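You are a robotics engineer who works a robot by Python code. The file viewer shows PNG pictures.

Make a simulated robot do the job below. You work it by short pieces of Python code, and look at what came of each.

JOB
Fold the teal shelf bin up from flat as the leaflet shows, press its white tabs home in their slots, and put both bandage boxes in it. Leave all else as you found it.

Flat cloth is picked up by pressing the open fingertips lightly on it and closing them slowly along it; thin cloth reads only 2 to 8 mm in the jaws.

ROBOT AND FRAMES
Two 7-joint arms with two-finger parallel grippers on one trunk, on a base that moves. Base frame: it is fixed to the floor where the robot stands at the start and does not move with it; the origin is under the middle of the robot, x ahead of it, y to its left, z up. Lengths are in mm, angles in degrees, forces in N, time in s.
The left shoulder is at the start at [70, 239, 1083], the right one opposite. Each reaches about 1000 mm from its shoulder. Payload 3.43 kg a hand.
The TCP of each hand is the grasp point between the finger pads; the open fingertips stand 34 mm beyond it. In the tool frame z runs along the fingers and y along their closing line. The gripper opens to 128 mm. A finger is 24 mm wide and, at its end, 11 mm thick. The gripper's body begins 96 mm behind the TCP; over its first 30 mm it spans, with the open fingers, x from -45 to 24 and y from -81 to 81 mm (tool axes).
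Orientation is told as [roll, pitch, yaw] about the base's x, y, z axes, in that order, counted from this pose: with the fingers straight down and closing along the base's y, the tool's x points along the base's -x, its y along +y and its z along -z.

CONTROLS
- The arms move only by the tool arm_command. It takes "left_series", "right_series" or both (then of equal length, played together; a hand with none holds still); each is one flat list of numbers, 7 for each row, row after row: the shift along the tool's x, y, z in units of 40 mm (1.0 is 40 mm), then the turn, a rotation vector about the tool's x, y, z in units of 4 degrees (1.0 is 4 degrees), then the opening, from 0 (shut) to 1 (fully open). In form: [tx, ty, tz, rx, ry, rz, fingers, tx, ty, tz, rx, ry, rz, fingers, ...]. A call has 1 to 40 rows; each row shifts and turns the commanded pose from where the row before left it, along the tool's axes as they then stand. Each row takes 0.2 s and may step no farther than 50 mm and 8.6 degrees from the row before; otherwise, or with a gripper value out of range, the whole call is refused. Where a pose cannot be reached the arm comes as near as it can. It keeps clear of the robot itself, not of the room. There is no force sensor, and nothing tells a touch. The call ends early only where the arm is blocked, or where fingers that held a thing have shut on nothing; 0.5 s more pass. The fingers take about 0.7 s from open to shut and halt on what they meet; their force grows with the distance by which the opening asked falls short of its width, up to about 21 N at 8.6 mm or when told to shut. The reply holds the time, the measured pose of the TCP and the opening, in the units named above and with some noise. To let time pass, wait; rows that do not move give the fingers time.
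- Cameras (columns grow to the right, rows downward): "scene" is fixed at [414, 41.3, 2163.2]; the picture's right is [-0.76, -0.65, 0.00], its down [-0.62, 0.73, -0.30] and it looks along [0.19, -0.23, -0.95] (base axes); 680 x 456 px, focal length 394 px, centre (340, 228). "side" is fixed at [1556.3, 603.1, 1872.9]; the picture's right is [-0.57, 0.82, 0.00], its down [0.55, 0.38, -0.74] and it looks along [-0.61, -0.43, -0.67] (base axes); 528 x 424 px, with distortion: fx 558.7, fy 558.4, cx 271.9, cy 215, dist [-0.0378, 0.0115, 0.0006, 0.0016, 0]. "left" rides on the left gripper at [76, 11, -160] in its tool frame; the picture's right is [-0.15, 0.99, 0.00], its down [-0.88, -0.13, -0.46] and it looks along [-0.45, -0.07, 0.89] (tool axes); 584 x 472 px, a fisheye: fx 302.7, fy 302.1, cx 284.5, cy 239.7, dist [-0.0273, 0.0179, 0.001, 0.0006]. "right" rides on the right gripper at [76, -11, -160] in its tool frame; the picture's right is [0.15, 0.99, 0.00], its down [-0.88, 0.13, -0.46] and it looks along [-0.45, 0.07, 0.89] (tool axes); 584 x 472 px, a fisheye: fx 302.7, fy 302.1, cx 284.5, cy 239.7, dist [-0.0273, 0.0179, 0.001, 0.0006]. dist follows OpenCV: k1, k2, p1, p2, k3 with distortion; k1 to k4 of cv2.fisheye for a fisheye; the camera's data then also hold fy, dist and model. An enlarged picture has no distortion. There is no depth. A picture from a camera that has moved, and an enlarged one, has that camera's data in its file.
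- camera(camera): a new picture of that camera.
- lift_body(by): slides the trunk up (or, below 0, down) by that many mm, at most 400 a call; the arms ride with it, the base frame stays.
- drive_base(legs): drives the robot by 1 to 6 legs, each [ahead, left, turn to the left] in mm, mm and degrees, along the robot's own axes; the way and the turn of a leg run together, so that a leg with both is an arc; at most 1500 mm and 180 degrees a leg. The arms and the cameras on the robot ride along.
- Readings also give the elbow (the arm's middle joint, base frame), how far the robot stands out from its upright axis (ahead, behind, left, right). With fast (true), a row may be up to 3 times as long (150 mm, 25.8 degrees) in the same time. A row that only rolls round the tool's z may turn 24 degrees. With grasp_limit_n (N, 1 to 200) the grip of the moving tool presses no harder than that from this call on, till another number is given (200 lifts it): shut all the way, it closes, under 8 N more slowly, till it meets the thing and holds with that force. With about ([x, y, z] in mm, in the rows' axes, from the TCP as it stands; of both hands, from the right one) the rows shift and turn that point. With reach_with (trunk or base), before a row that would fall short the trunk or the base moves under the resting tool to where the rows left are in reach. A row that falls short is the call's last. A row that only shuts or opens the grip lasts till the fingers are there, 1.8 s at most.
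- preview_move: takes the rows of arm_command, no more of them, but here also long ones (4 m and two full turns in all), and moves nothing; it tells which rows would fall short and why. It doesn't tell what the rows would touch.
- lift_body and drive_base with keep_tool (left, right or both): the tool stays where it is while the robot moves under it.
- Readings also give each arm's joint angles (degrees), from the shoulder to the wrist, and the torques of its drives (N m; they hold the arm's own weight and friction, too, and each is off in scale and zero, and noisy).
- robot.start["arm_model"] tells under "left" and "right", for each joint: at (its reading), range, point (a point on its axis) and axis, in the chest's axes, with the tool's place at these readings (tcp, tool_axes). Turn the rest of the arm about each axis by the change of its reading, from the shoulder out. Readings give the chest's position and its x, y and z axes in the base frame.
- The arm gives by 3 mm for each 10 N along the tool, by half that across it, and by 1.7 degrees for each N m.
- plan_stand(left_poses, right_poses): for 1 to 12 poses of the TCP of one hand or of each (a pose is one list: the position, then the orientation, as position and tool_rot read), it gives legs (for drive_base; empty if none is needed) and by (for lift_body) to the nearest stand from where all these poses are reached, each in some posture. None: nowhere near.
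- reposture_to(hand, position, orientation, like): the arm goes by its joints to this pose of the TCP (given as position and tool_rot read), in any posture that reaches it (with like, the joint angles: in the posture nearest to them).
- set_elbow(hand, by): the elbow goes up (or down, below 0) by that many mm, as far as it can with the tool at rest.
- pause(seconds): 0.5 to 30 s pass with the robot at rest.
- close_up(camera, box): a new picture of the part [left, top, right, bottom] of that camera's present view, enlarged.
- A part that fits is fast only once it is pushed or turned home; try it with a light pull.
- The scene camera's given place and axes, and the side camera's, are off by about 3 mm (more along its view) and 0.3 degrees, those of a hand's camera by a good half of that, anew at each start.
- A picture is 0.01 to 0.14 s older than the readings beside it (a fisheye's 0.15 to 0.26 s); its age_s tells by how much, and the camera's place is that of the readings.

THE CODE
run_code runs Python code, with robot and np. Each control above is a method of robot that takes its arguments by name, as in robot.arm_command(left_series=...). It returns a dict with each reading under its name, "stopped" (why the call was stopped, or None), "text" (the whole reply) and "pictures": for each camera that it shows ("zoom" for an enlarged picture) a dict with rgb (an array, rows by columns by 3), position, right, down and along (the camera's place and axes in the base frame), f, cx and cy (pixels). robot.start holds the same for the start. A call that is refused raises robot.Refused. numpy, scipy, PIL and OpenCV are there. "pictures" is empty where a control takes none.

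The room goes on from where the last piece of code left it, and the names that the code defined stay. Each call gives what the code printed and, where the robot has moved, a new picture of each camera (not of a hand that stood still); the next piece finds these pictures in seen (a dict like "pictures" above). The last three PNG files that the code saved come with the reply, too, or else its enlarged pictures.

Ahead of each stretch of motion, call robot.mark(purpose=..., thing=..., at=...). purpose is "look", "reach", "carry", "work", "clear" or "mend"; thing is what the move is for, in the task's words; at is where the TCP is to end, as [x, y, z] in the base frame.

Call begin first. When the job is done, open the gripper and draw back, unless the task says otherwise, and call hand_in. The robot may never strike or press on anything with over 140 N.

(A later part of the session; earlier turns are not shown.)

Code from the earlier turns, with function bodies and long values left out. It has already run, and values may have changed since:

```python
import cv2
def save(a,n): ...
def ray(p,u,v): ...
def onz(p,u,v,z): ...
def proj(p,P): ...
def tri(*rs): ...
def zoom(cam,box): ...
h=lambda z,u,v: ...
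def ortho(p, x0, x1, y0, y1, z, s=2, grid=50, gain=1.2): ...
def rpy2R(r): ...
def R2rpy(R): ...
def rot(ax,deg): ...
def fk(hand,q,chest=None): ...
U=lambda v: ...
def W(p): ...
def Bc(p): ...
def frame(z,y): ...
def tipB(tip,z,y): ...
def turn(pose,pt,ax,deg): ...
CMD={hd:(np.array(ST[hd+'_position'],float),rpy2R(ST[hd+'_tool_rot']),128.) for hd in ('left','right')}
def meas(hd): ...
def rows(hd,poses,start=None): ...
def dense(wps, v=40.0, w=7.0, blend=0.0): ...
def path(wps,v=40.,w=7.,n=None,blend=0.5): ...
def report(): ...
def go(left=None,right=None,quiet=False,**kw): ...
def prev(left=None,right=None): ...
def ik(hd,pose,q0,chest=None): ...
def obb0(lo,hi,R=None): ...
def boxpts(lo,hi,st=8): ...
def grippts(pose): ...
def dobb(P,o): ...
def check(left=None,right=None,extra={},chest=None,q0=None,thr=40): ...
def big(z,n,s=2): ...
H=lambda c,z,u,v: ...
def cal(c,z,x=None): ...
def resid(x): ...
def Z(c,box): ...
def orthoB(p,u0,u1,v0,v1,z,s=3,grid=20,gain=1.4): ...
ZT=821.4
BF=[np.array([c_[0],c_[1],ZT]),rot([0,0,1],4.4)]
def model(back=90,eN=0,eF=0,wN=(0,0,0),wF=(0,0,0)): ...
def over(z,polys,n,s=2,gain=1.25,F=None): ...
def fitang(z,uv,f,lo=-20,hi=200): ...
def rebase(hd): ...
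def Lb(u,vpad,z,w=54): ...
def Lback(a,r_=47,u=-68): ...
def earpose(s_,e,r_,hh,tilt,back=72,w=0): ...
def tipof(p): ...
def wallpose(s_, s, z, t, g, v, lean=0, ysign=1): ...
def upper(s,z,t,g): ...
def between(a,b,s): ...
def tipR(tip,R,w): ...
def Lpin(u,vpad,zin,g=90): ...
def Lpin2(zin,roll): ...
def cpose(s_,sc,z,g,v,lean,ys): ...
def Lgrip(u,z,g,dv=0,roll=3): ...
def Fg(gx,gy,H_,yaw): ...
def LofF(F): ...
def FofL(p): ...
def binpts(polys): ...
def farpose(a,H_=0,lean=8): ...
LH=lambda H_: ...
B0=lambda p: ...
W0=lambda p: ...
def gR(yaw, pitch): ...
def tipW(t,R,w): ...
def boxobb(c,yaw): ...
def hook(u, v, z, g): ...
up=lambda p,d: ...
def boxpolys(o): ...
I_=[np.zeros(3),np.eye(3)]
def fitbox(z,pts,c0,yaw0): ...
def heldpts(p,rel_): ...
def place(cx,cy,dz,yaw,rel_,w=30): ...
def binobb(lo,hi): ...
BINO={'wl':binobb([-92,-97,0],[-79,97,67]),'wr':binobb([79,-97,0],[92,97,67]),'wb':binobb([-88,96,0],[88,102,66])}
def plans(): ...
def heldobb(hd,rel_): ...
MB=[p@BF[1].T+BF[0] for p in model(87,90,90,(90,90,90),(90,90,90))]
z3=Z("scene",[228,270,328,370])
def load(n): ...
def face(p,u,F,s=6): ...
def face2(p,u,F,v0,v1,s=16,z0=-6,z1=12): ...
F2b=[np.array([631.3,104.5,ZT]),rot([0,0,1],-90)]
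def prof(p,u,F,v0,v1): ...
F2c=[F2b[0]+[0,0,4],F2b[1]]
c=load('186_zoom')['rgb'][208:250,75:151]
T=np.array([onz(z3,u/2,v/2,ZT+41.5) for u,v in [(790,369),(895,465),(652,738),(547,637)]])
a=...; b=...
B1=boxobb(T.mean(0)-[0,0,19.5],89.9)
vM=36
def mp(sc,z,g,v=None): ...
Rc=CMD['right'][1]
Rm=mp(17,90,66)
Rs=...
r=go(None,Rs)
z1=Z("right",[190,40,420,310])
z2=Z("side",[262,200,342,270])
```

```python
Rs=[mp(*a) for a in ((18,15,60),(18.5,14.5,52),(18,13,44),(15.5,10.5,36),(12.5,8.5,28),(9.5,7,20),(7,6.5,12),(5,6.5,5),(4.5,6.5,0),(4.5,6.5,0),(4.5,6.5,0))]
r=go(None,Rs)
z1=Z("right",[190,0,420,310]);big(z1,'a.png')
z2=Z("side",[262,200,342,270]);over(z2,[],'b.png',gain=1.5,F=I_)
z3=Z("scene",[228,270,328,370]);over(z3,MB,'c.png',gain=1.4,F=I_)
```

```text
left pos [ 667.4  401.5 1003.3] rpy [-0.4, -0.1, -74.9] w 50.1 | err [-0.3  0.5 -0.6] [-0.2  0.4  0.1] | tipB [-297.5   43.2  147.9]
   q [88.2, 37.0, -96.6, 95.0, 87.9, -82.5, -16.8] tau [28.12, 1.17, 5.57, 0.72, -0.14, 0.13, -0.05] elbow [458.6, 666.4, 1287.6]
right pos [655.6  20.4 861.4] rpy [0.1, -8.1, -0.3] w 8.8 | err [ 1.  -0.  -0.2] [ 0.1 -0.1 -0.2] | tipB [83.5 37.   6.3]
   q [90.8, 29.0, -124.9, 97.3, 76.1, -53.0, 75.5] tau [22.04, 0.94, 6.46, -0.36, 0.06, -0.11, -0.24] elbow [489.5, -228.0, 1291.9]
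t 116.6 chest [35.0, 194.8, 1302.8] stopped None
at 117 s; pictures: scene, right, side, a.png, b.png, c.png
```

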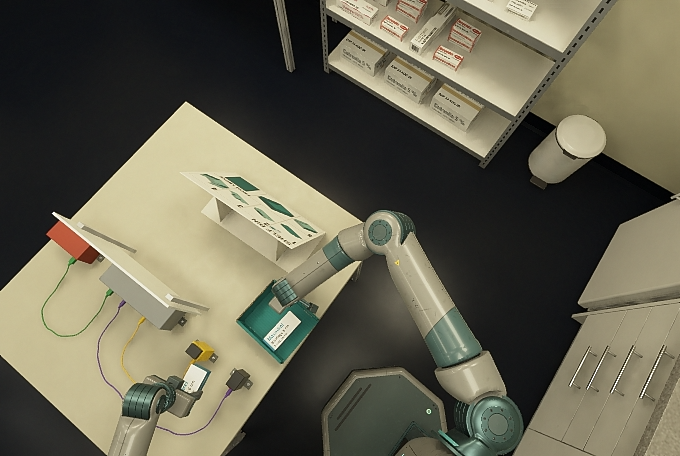

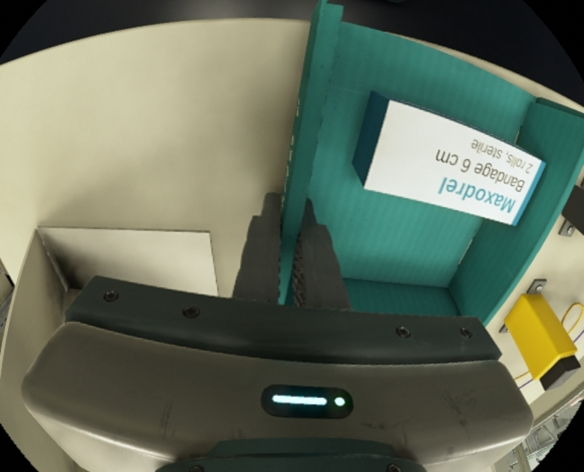

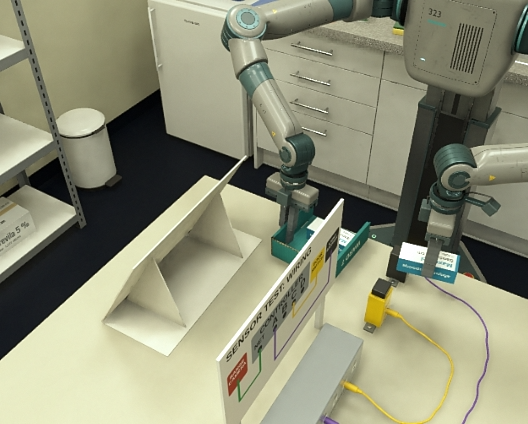

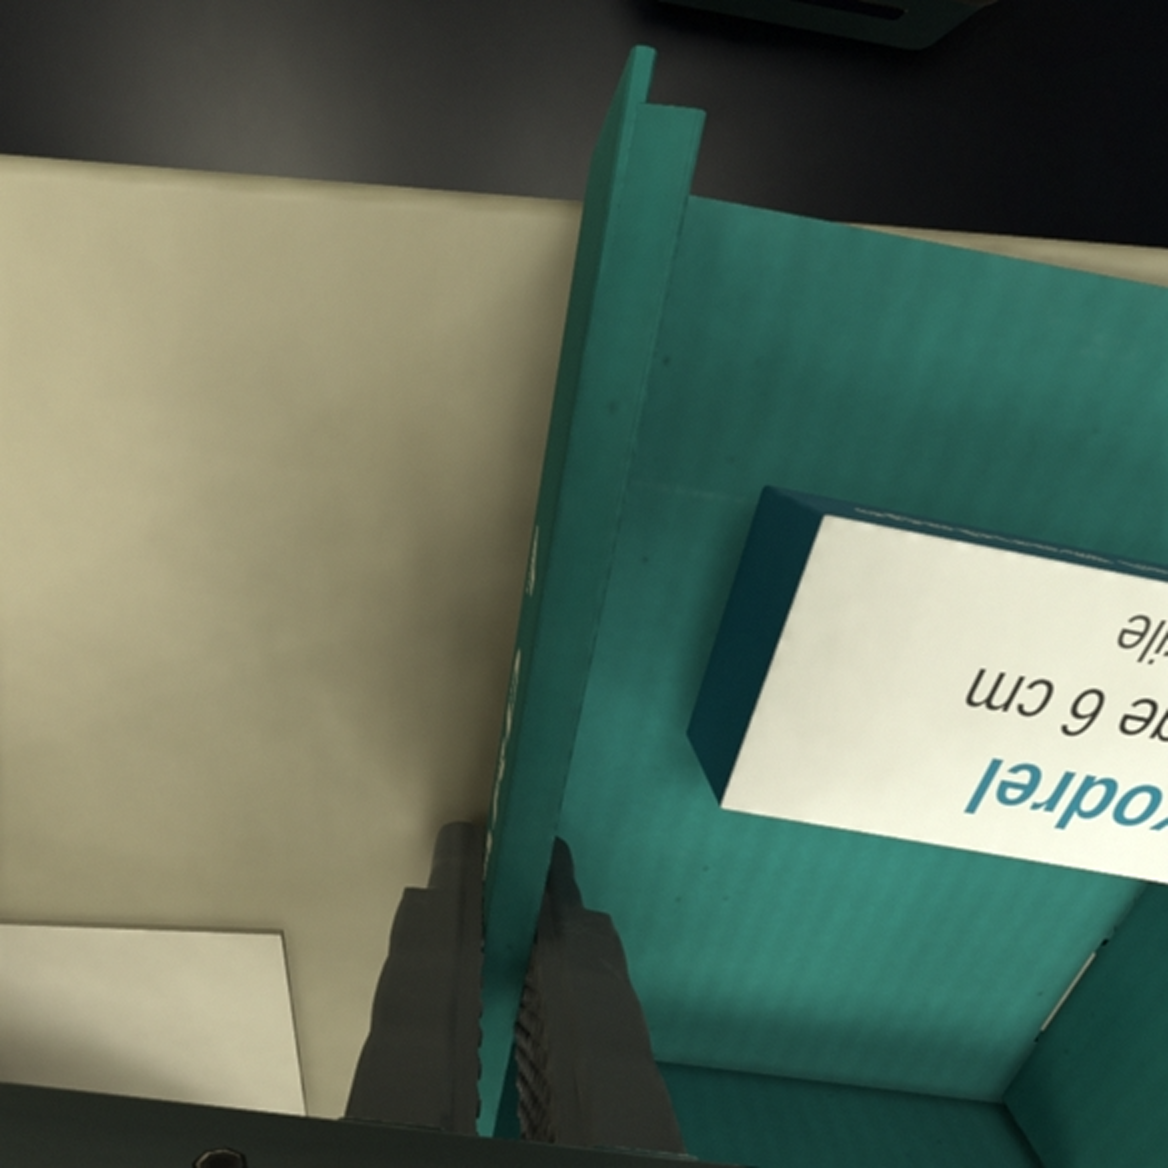

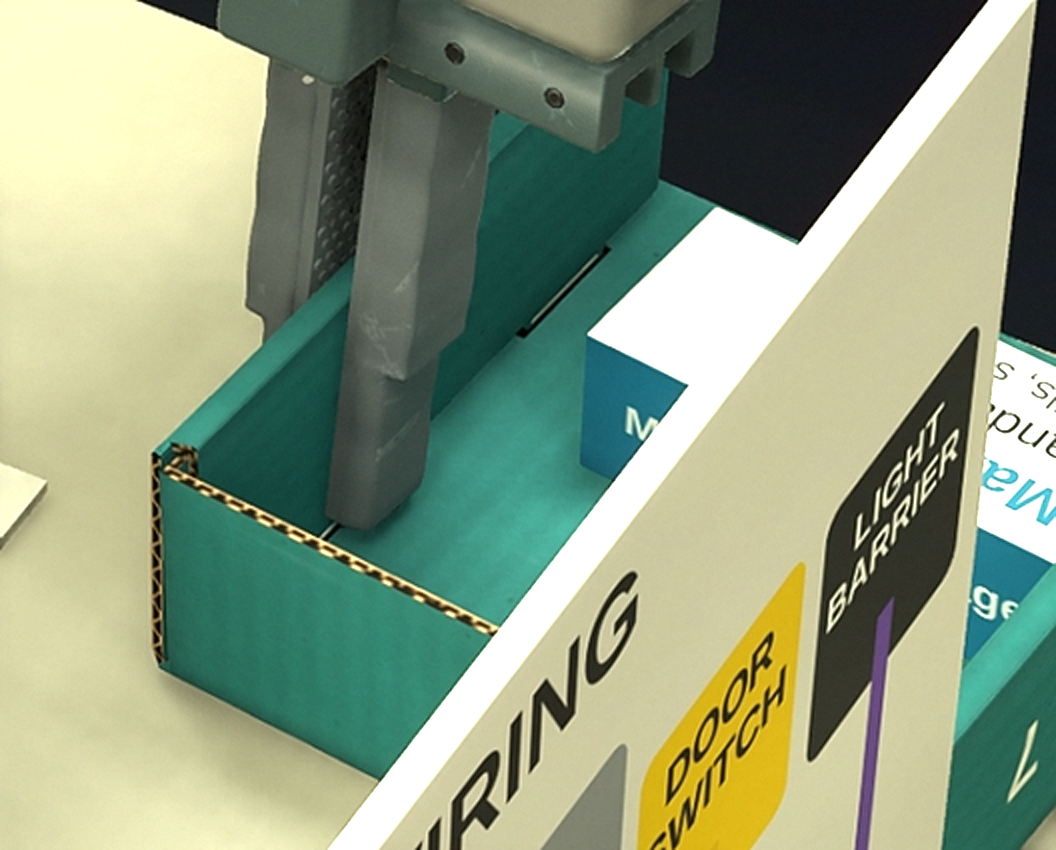

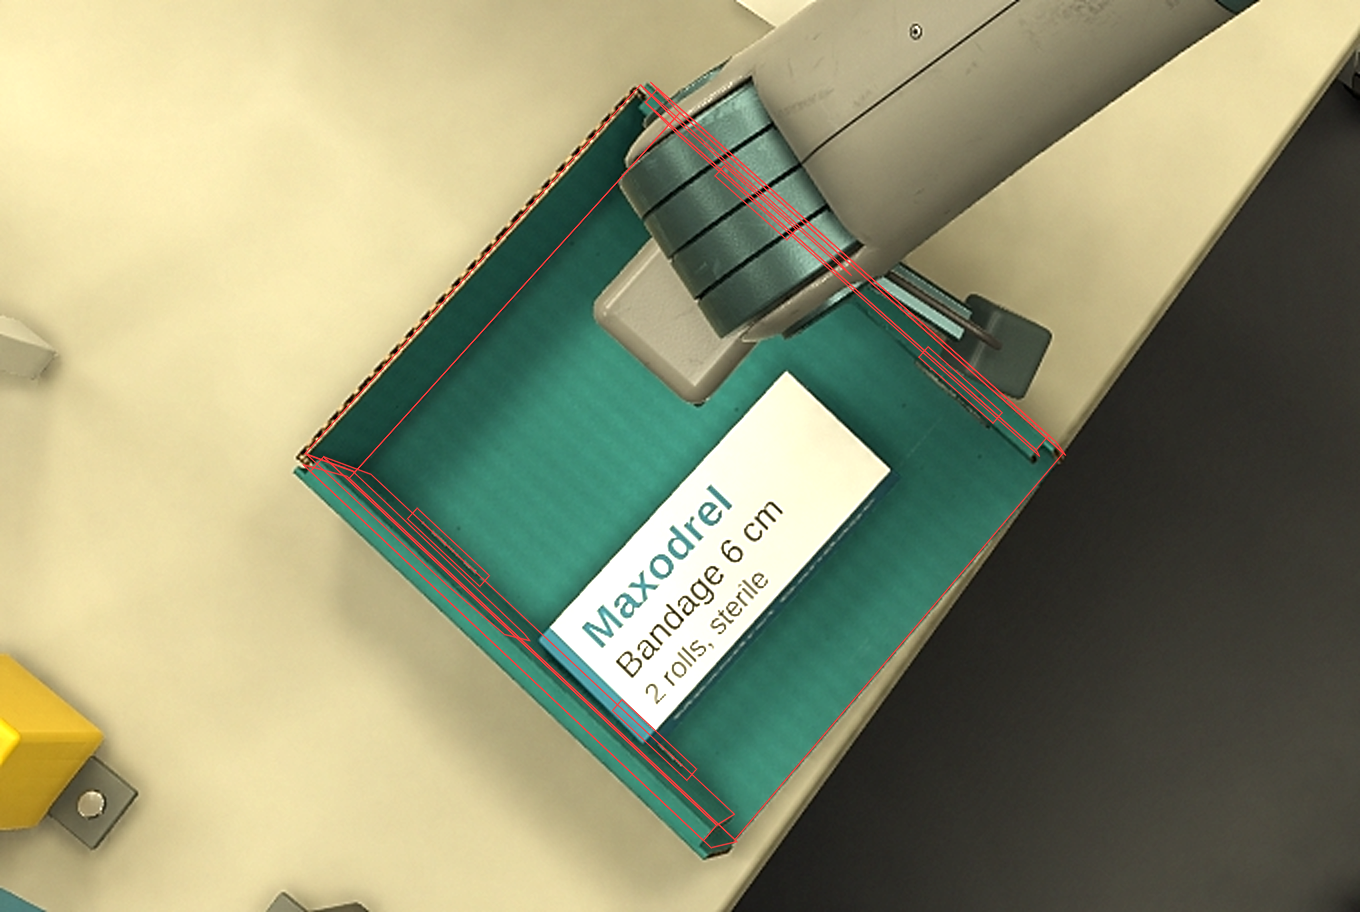

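```python
Rs=[mp(4.5,6.5,0,vM+d) for d in (3,9,16,21,22)]
BF[0]=BF[0]+22*BF[1][:,1]
Rs+=[mp(4.5,6.5,0),mp(4.5,6.5,14),mp(4.5,7,26),mp(4.5,10,30)]+path([mp(4.5,10,30),mp(4.5,80,30),mp(-11.5,78,30)],v=22,blend=0.3)
r=go(None,Rs)
z1=Z("right",[240,120,380,300]);big(z1,'a.png')
z2=Z("side",[258,203,338,273]);over(z2,[],'b.png',gain=1.5,F=I_)
BF[0]=BF[0]+[0,1.5,0]
zt=Z("side",[280,222,320,254]);print(prof(zt,79.5,BF,-62,-42));big(zt,'c.png')
```

```text
left pos [ 667.6  401.3 1003.2] rpy [-0.4, -0.1, -74.9] w 50.1 | err [-0.1  0.3 -0.7] [-0.2  0.4  0.1] | tipB [-297.3   21.4  147.8]
   q [88.0, 37.0, -96.7, 95.0, 87.8, -82.3, -16.7] tau [27.92, 0.67, 5.44, -0.1, -0.14, 0.13, 0.05] elbow [458.3, 667.5, 1285.7]
right pos [676.9   4.5 933.2] rpy [0.0, -8.1, -0.2] w 29.7 | err [0.3 0.1 0.1] [-0.  -0.1 -0.1] | tipB [99.4 36.4 78.1]
   q [96.8, 31.8, -122.5, 97.9, 83.3, -57.3, 68.9] tau [24.56, 0.0, 8.82, -0.24, -0.37, -0.03, 0.11] elbow [479.7, -247.4, 1331.0]
t 120.5 chest [35.5, 193.8, 1305.0] stopped None
{'z': np.float64(3.88), 'lin': np.float64(4.53), 'peak': np.float64(3.98), 'gam': np.float64(1.64), 'gpeak': np.float64(1.15)}
at 121 s; pictures: scene, right, side, a.png, b.png, c.png
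```

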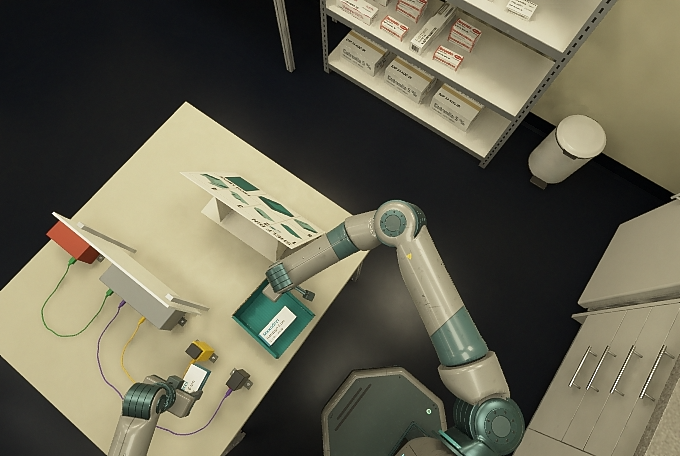

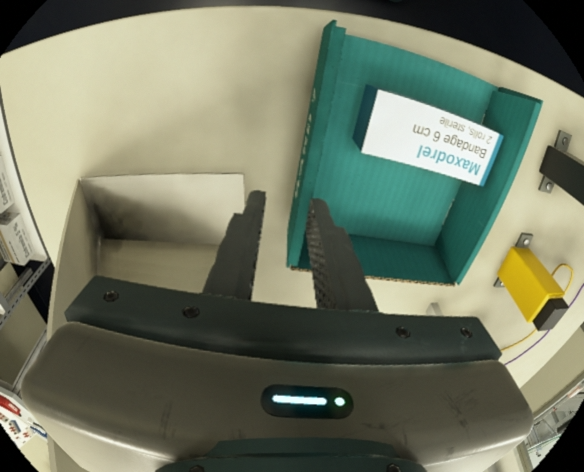

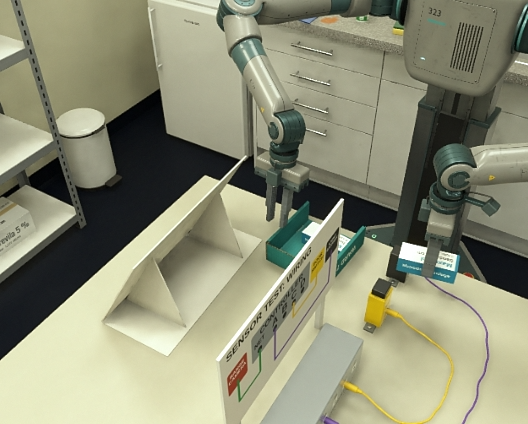

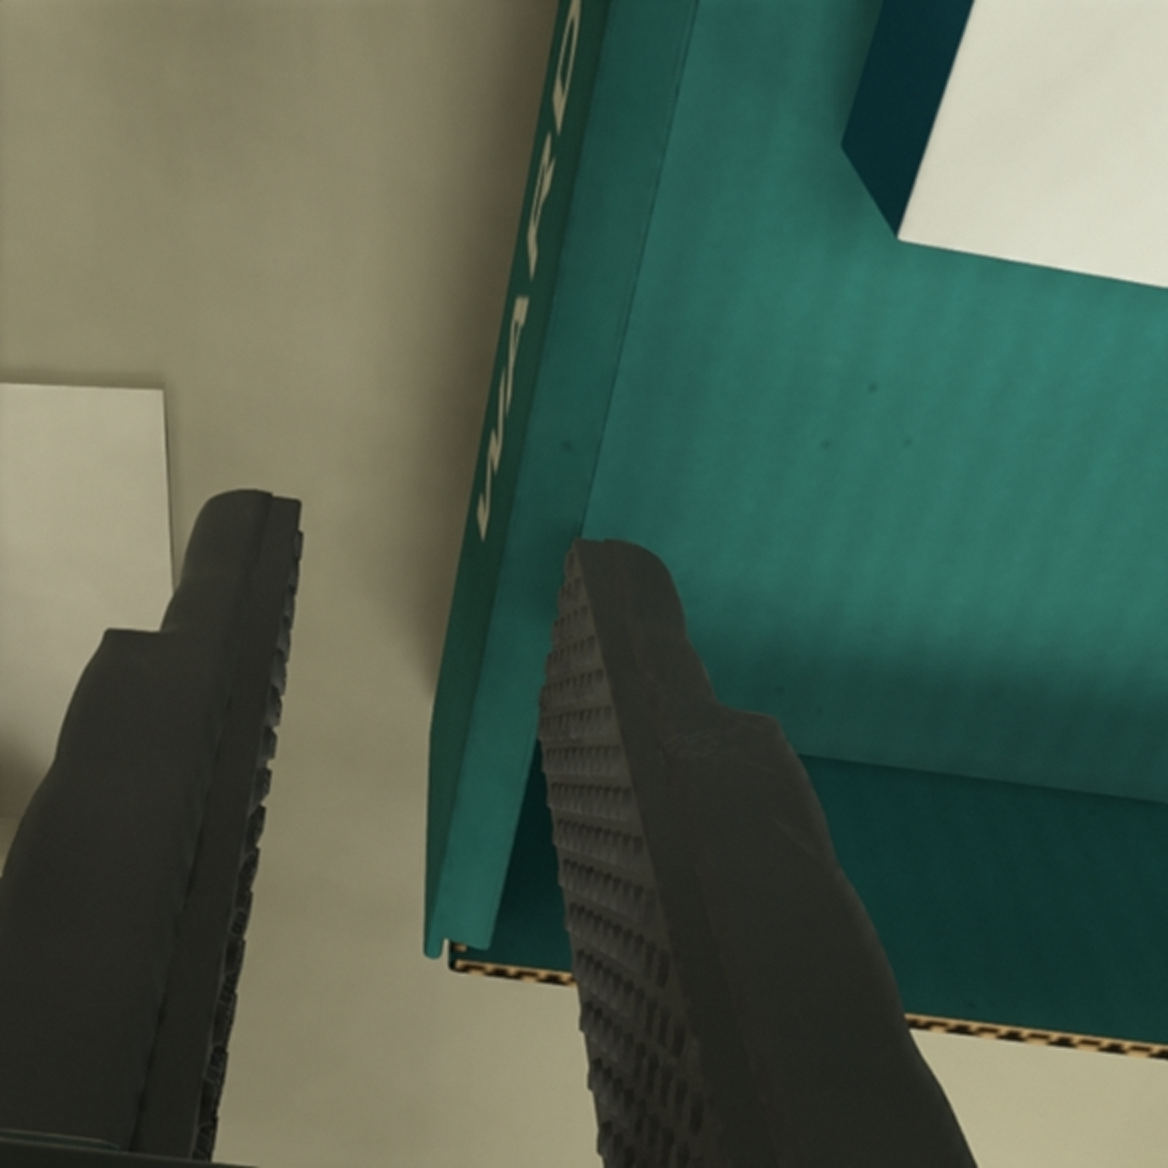

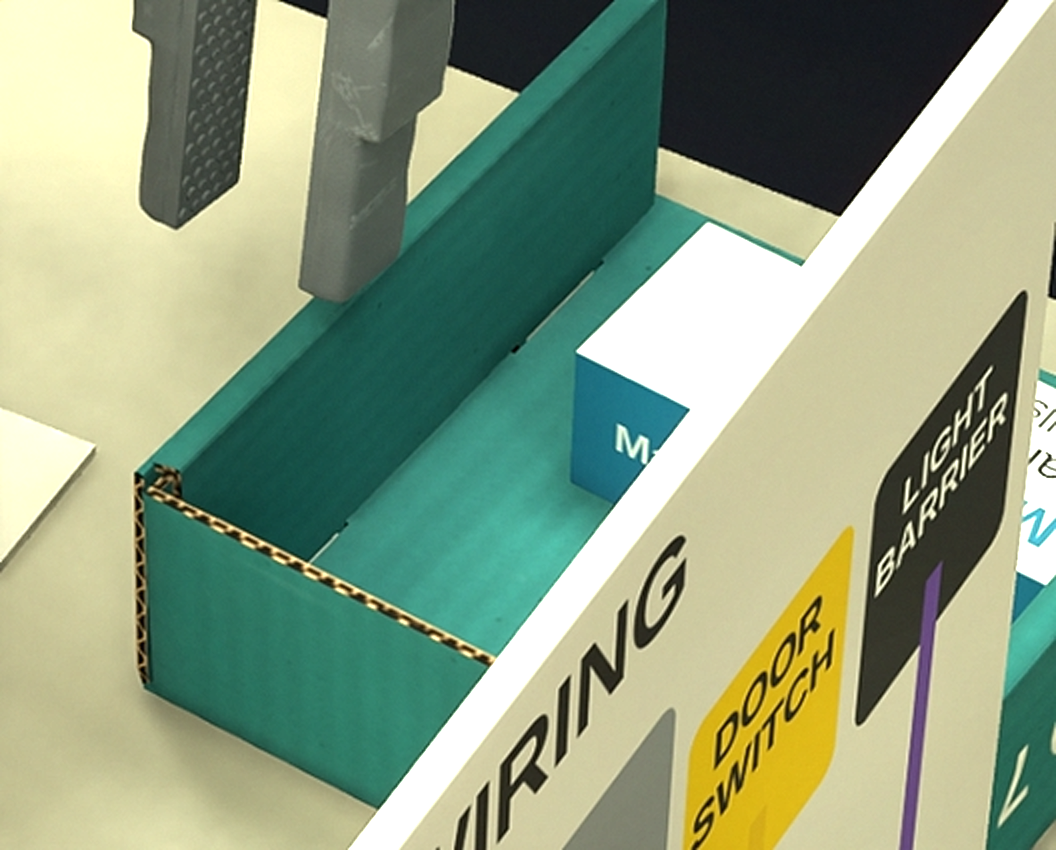

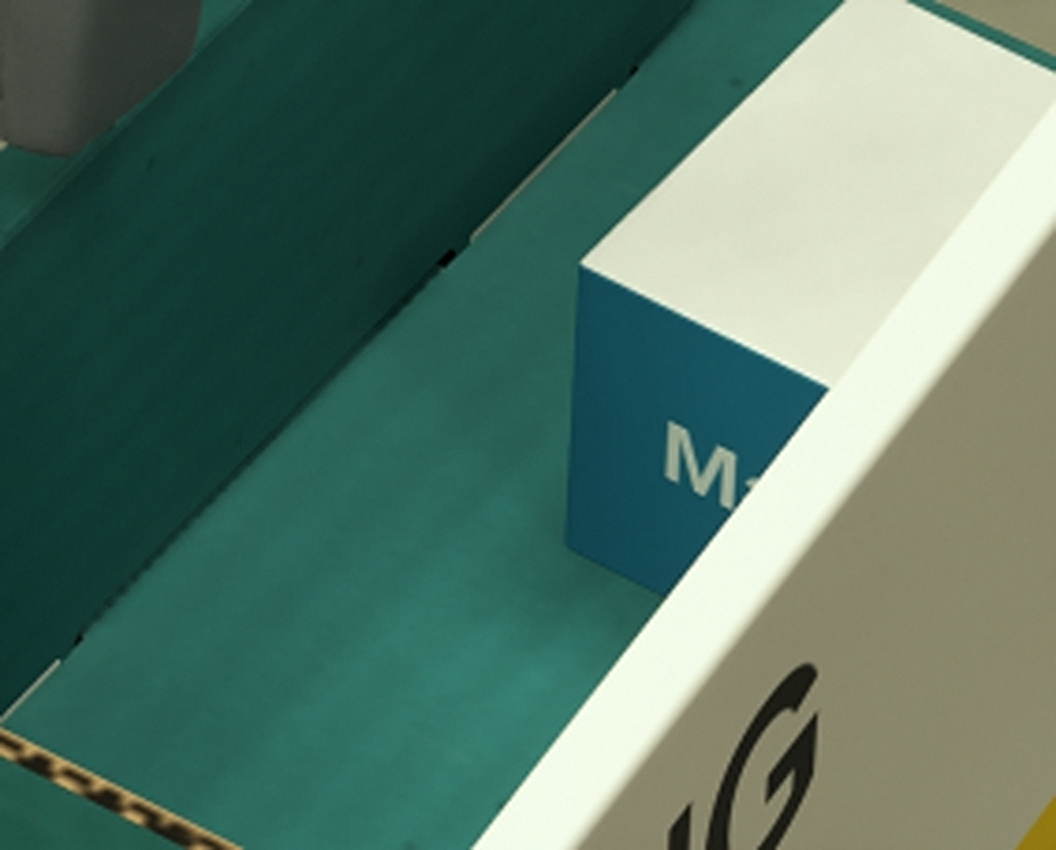

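```python
print(CMD)
print(BF)
z=Z("side",[200,150,380,290]); big(z,"a.png")
z2=Z("scene",[200,170,320,260]); big(z2,"b.png")
```

```text
{'left': (array([ 667.7,  401. , 1003.9]), array([[-0.3,  1. ,  0. ],
       [ 1. ,  0.3, -0. ],
       [-0. ,  0. , -1. ]]), 30), 'right': (array([676.6,   4.4, 933.1]), array([[-1. ,  0. ,  0.1],
       [ 0. ,  1. , -0. ],
       [-0.1,  0. , -1. ]]), 30)}
[array([645.5, 105.5, 821.4]), array([[-0.,  1.,  0.],
       [-1., -0.,  0.],
       [ 0.,  0.,  1.]])]
at 121 s; pictures: a.png, b.png
```

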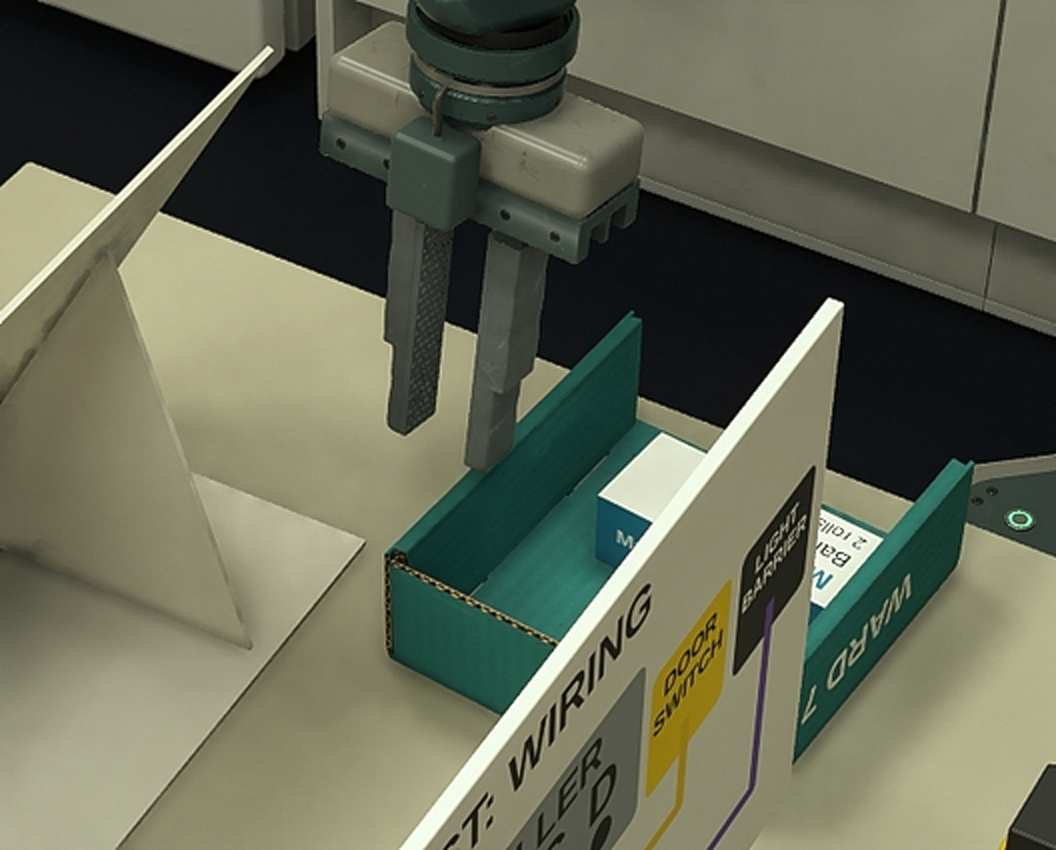

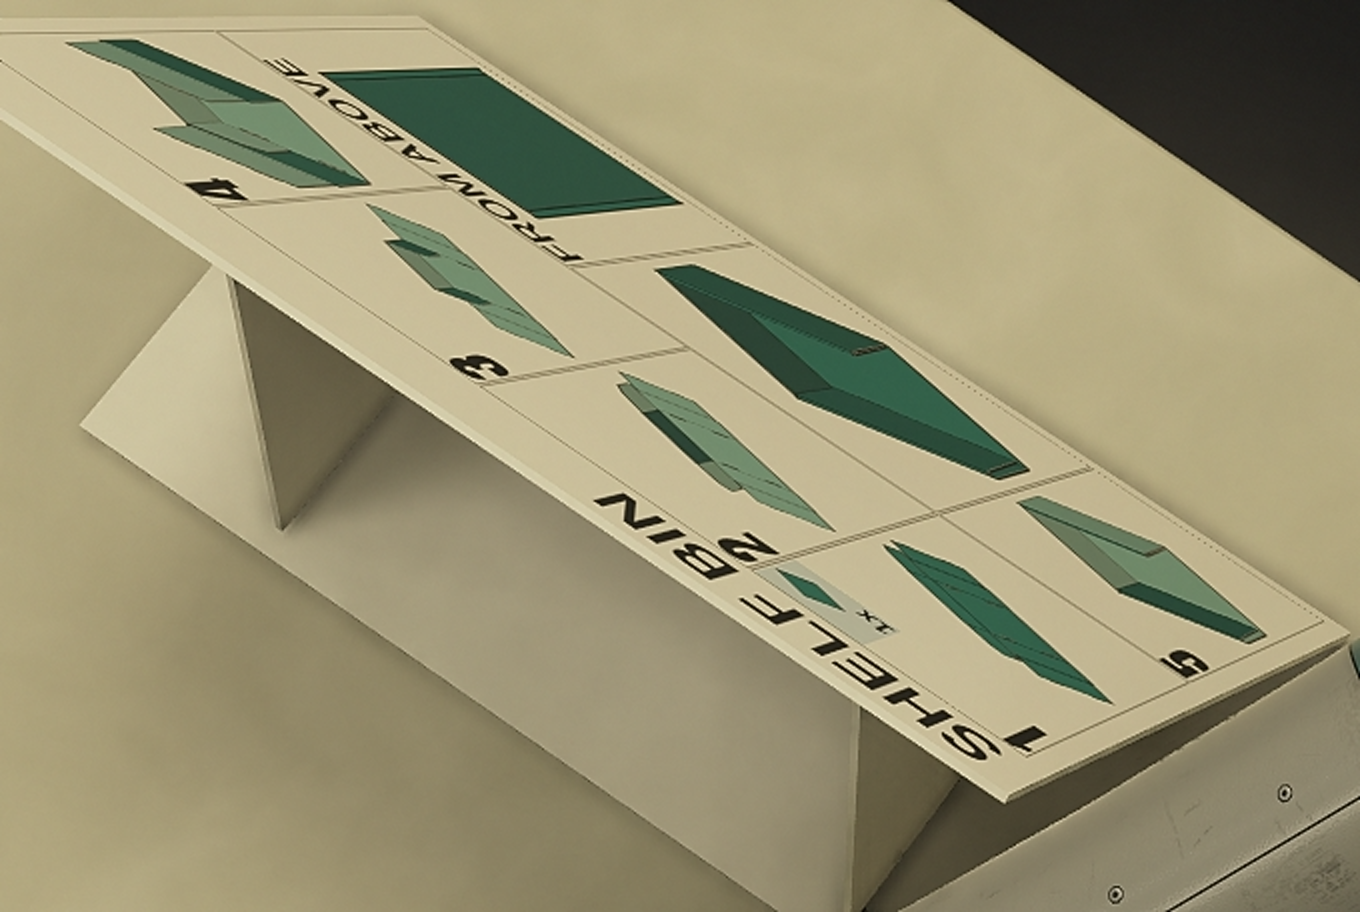

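```python
z=Z("side",[262,196,322,256]); big(z,"a.png")
print(prof(Z("side",[280,222,320,254]),79.5,BF,-62,-42))
r=robot.camera(camera="right"); p=r['pictures']['right']
from PIL import Image
Image.fromarray(p['rgb']).resize((1168,944),Image.LANCZOS).save("b.png")
print(mp(-13,78,30)[0], CMD['right'][0])
```

```text
{'z': np.float64(3.88), 'lin': np.float64(4.51), 'peak': np.float64(3.99), 'gam': np.float64(1.63), 'gpeak': np.float64(1.15)}
[676.6   4.4 933.1] [676.6   4.4 933.1]
at 121 s; pictures: a.png, b.png
```

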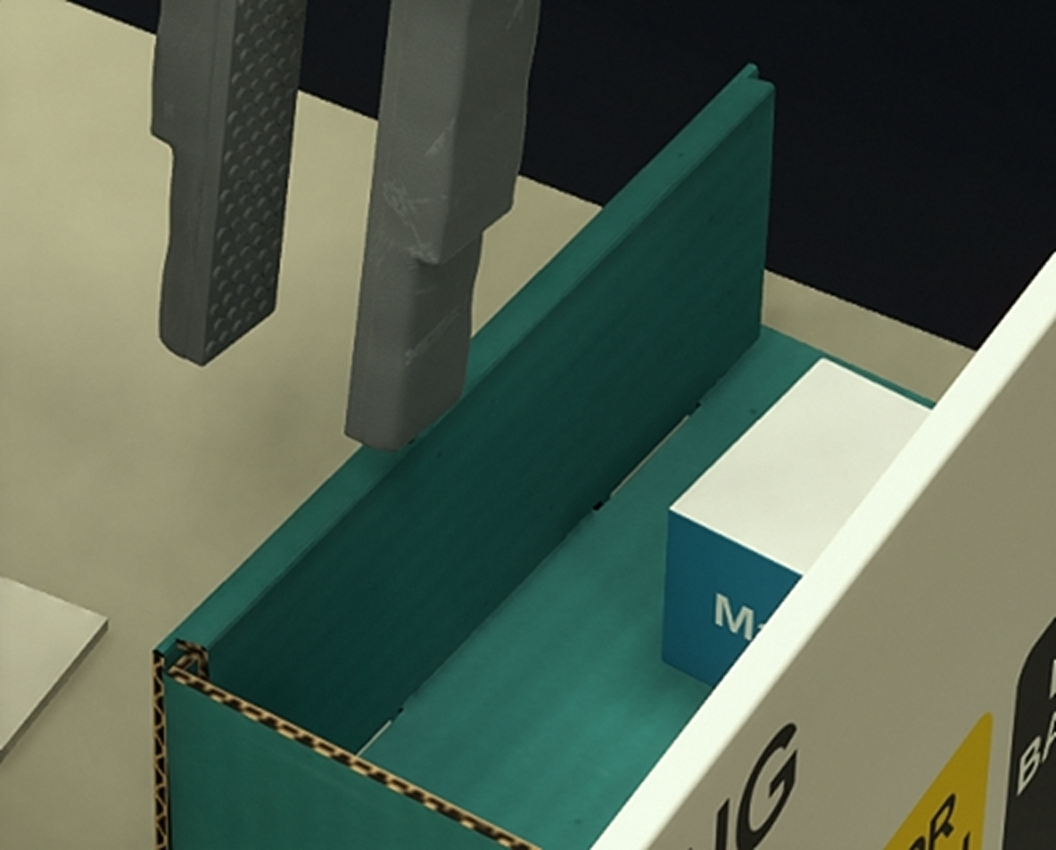

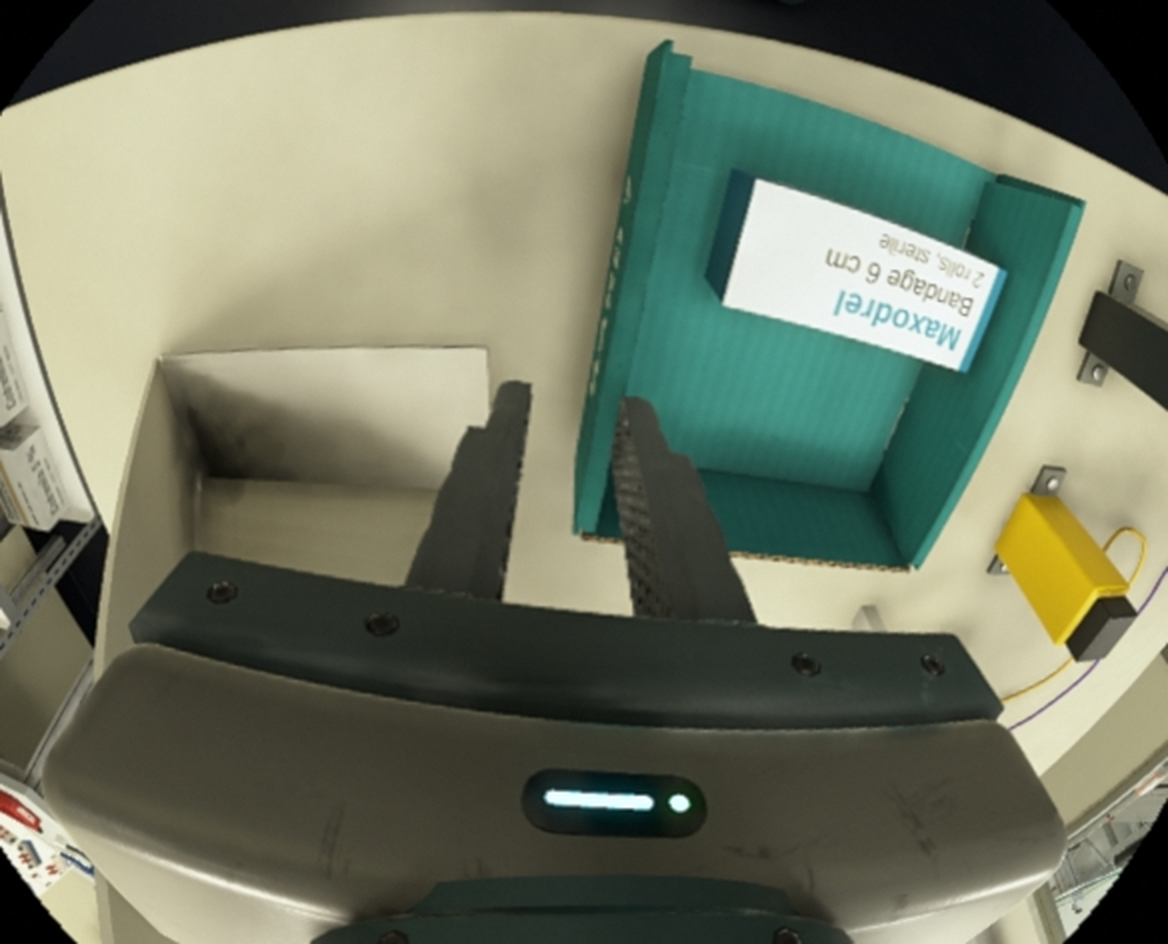

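```python
s=[mp(-13,z_,30) for z_ in (73,69,66,63.5,61.5)]
robot.mark(purpose="work",thing="white tabs of the teal shelf bin (right wall)",at=[float(x) for x in s[-1][0]])
r=go(right=s)
z=Z("side",[262,196,322,256]); big(z,"a.png")
print(prof(Z("side",[280,222,320,254]),79.5,BF,-62,-42))
```

```text
left pos [ 667.6  402.  1003.6] rpy [-0.4, -0.1, -74.9] w 50.1 | err [-0.1  1.  -0.3] [-0.2  0.4  0.1] | tipB [-296.5   21.4  148.2]
   q [88.0, 36.9, -96.7, 94.9, 87.8, -82.3, -16.8] tau [27.41, 0.21, 5.59, 0.08, -0.11, 0.14, -0.02] elbow [458.7, 666.3, 1287.4]
right pos [676.8   5.5 921.7] rpy [0.2, -8.2, -0.2] w 29.8 | err [0.2 1.1 5.1] [ 0.2 -0.2 -0.1] | tipB [99.8 36.3 66.6]
   q [95.5, 31.5, -122.4, 96.9, 82.5, -56.6, 68.8] tau [18.08, -0.05, 5.76, -0.15, -0.08, 0.24, -0.02] elbow [482.9, -244.6, 1320.8]
t 121.8 chest [34.4, 194.8, 1305.1] stopped None
{'z': np.float64(3.25), 'lin': np.float64(3.63), 'peak': np.float64(3.39), 'gam': np.float64(1.34), 'gpeak': np.float64(1.02)}
at 122 s; pictures: scene, right, side, a.png
```

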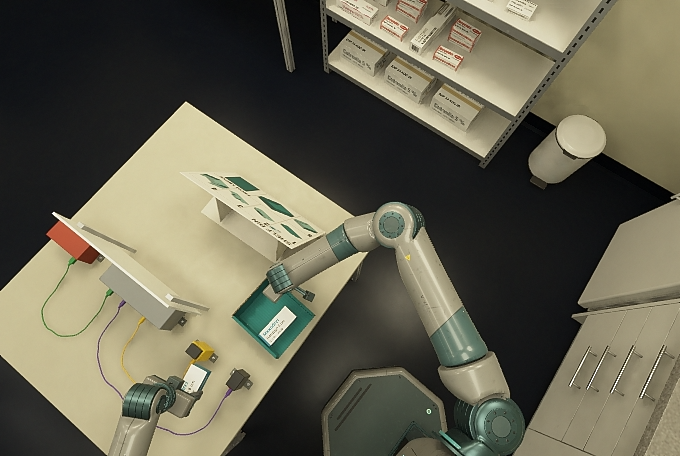

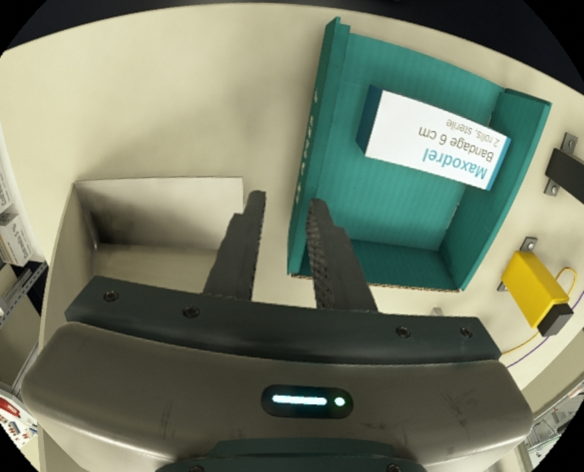

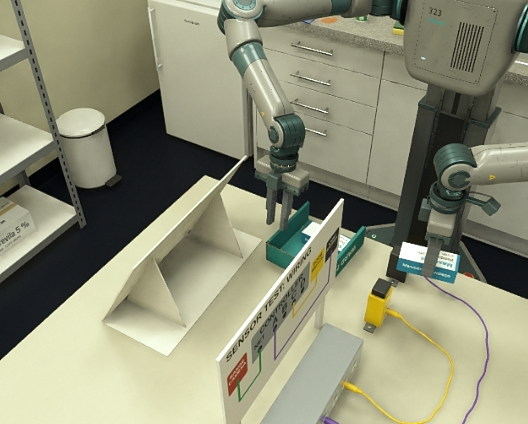

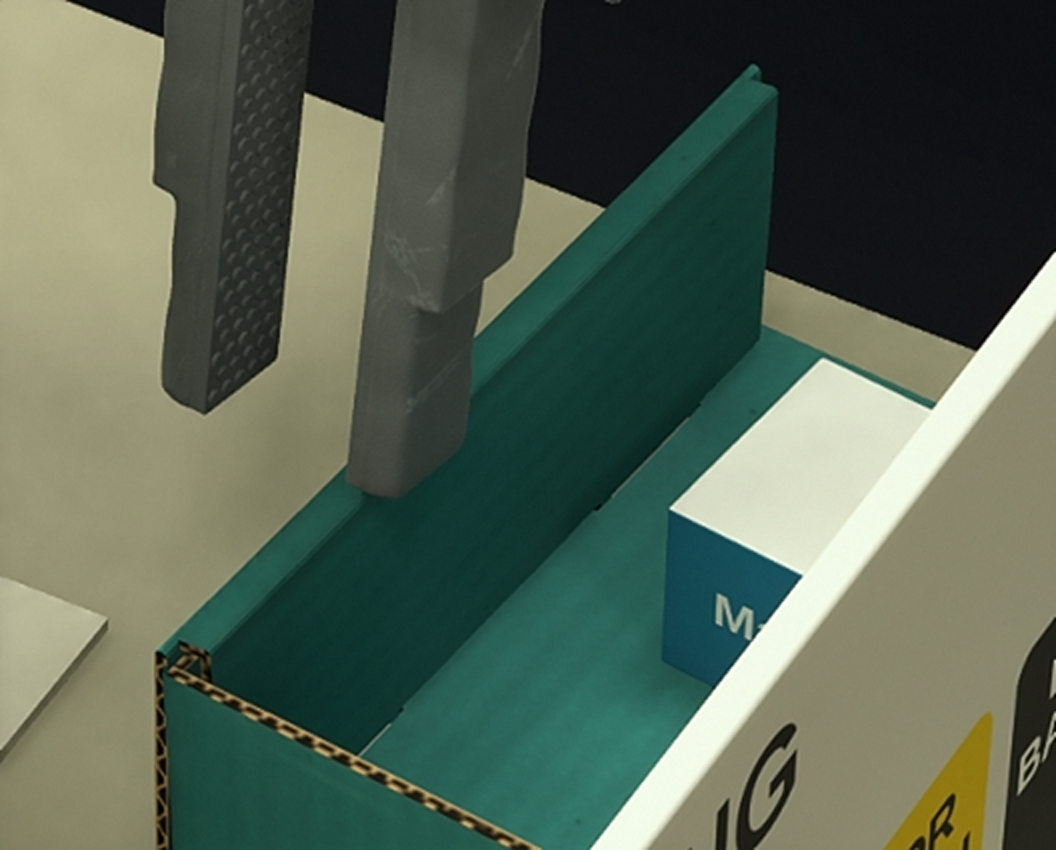

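```python
zz=Z("side",[290,214,306,230]); 
im=np.clip(zz['rgb'].astype(float)*2.2,0,255).astype(np.uint8)
Image.fromarray(im).resize((1000,int(1000*im.shape[0]/im.shape[1])),Image.BICUBIC).save("a.png")
zr=Z("right",[425,150,485,250]); big(zr,"b.png")
print(prof(zr,-79.5,BF,42,62))
```

```text
{'z': np.float64(3.88), 'lin': np.float64(4.42), 'peak': np.float64(5.92), 'gam': np.float64(1.49), 'gpeak': np.float64(1.44)}
at 122 s; pictures: a.png, b.png
```

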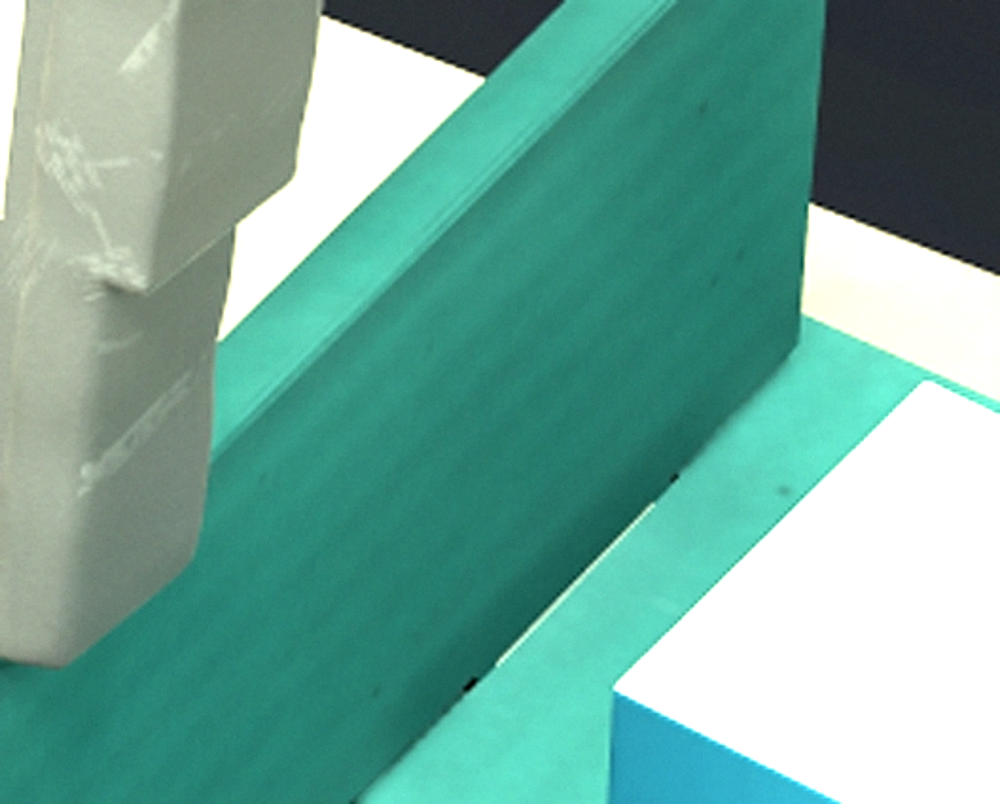

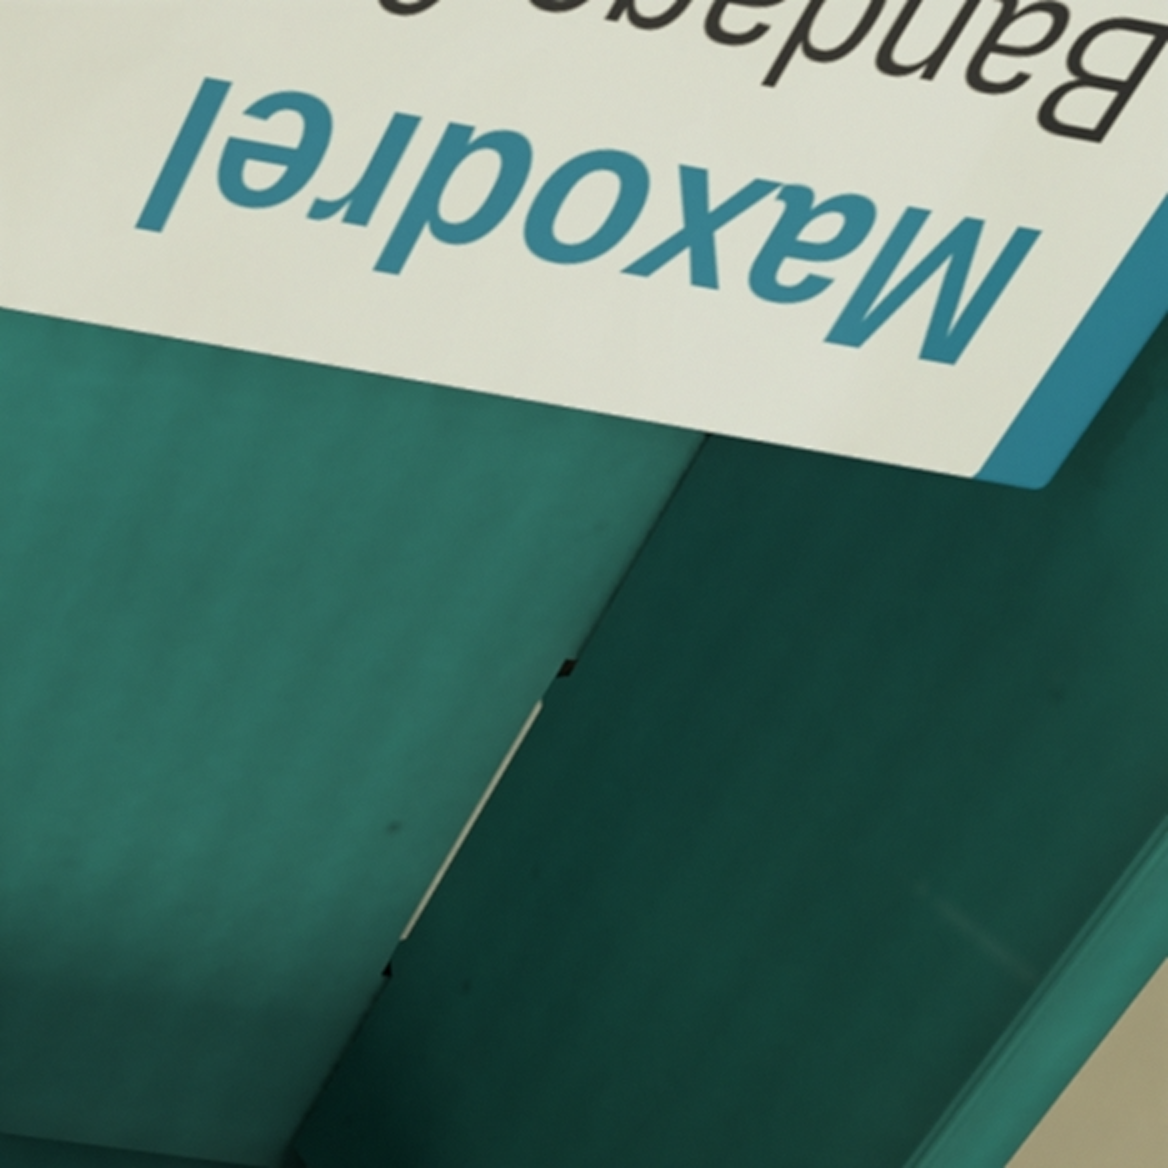

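```python
s=[mp(-13,z_,30) for z_ in (65,70,78,88)]
robot.mark(purpose="clear",thing="teal shelf bin (right wall)",at=[float(x) for x in s[-1][0]])
r=go(right=s)
zz=Z("side",[290,214,306,230]); 
im=np.clip(zz['rgb'].astype(float)*2.2,0,255).astype(np.uint8)
Image.fromarray(im).resize((1000,int(1000*im.shape[0]/im.shape[1])),Image.BICUBIC).save("a.png")
print(prof(Z("side",[280,222,320,254]),79.5,BF,-62,-42))
```

```text
left pos [ 669.   402.2 1003.1] rpy [-0.4, -0.1, -74.9] w 50.1 | err [ 1.3  1.2 -0.8] [-0.2  0.4  0.1] | tipB [-296.7   22.8  147.7]
   q [88.1, 37.0, -96.6, 95.0, 87.9, -82.4, -16.7] tau [26.91, 0.28, 5.32, 0.01, -0.09, 0.13, 0.03] elbow [460.9, 668.0, 1289.7]
right pos [676.7   5.4 941.4] rpy [0.0, -8.1, -0.1] w 29.8 | err [ 0.1  1.  -1.7] [-0.  -0.1 -0. ] | tipB [100.   36.2  86.3]
   q [98.1, 31.8, -122.8, 98.4, 84.4, -57.5, 68.7] tau [24.58, -0.56, 9.09, -0.71, -0.23, 0.02, 0.03] elbow [478.9, -245.6, 1336.0]
t 123.1 chest [35.9, 192.8, 1303.6] stopped None
{'z': np.float64(3.31), 'lin': np.float64(4.22), 'peak': np.float64(4.05), 'gam': np.float64(1.47), 'gpeak': np.float64(1.13)}
at 123 s; pictures: scene, right, side, a.png
```

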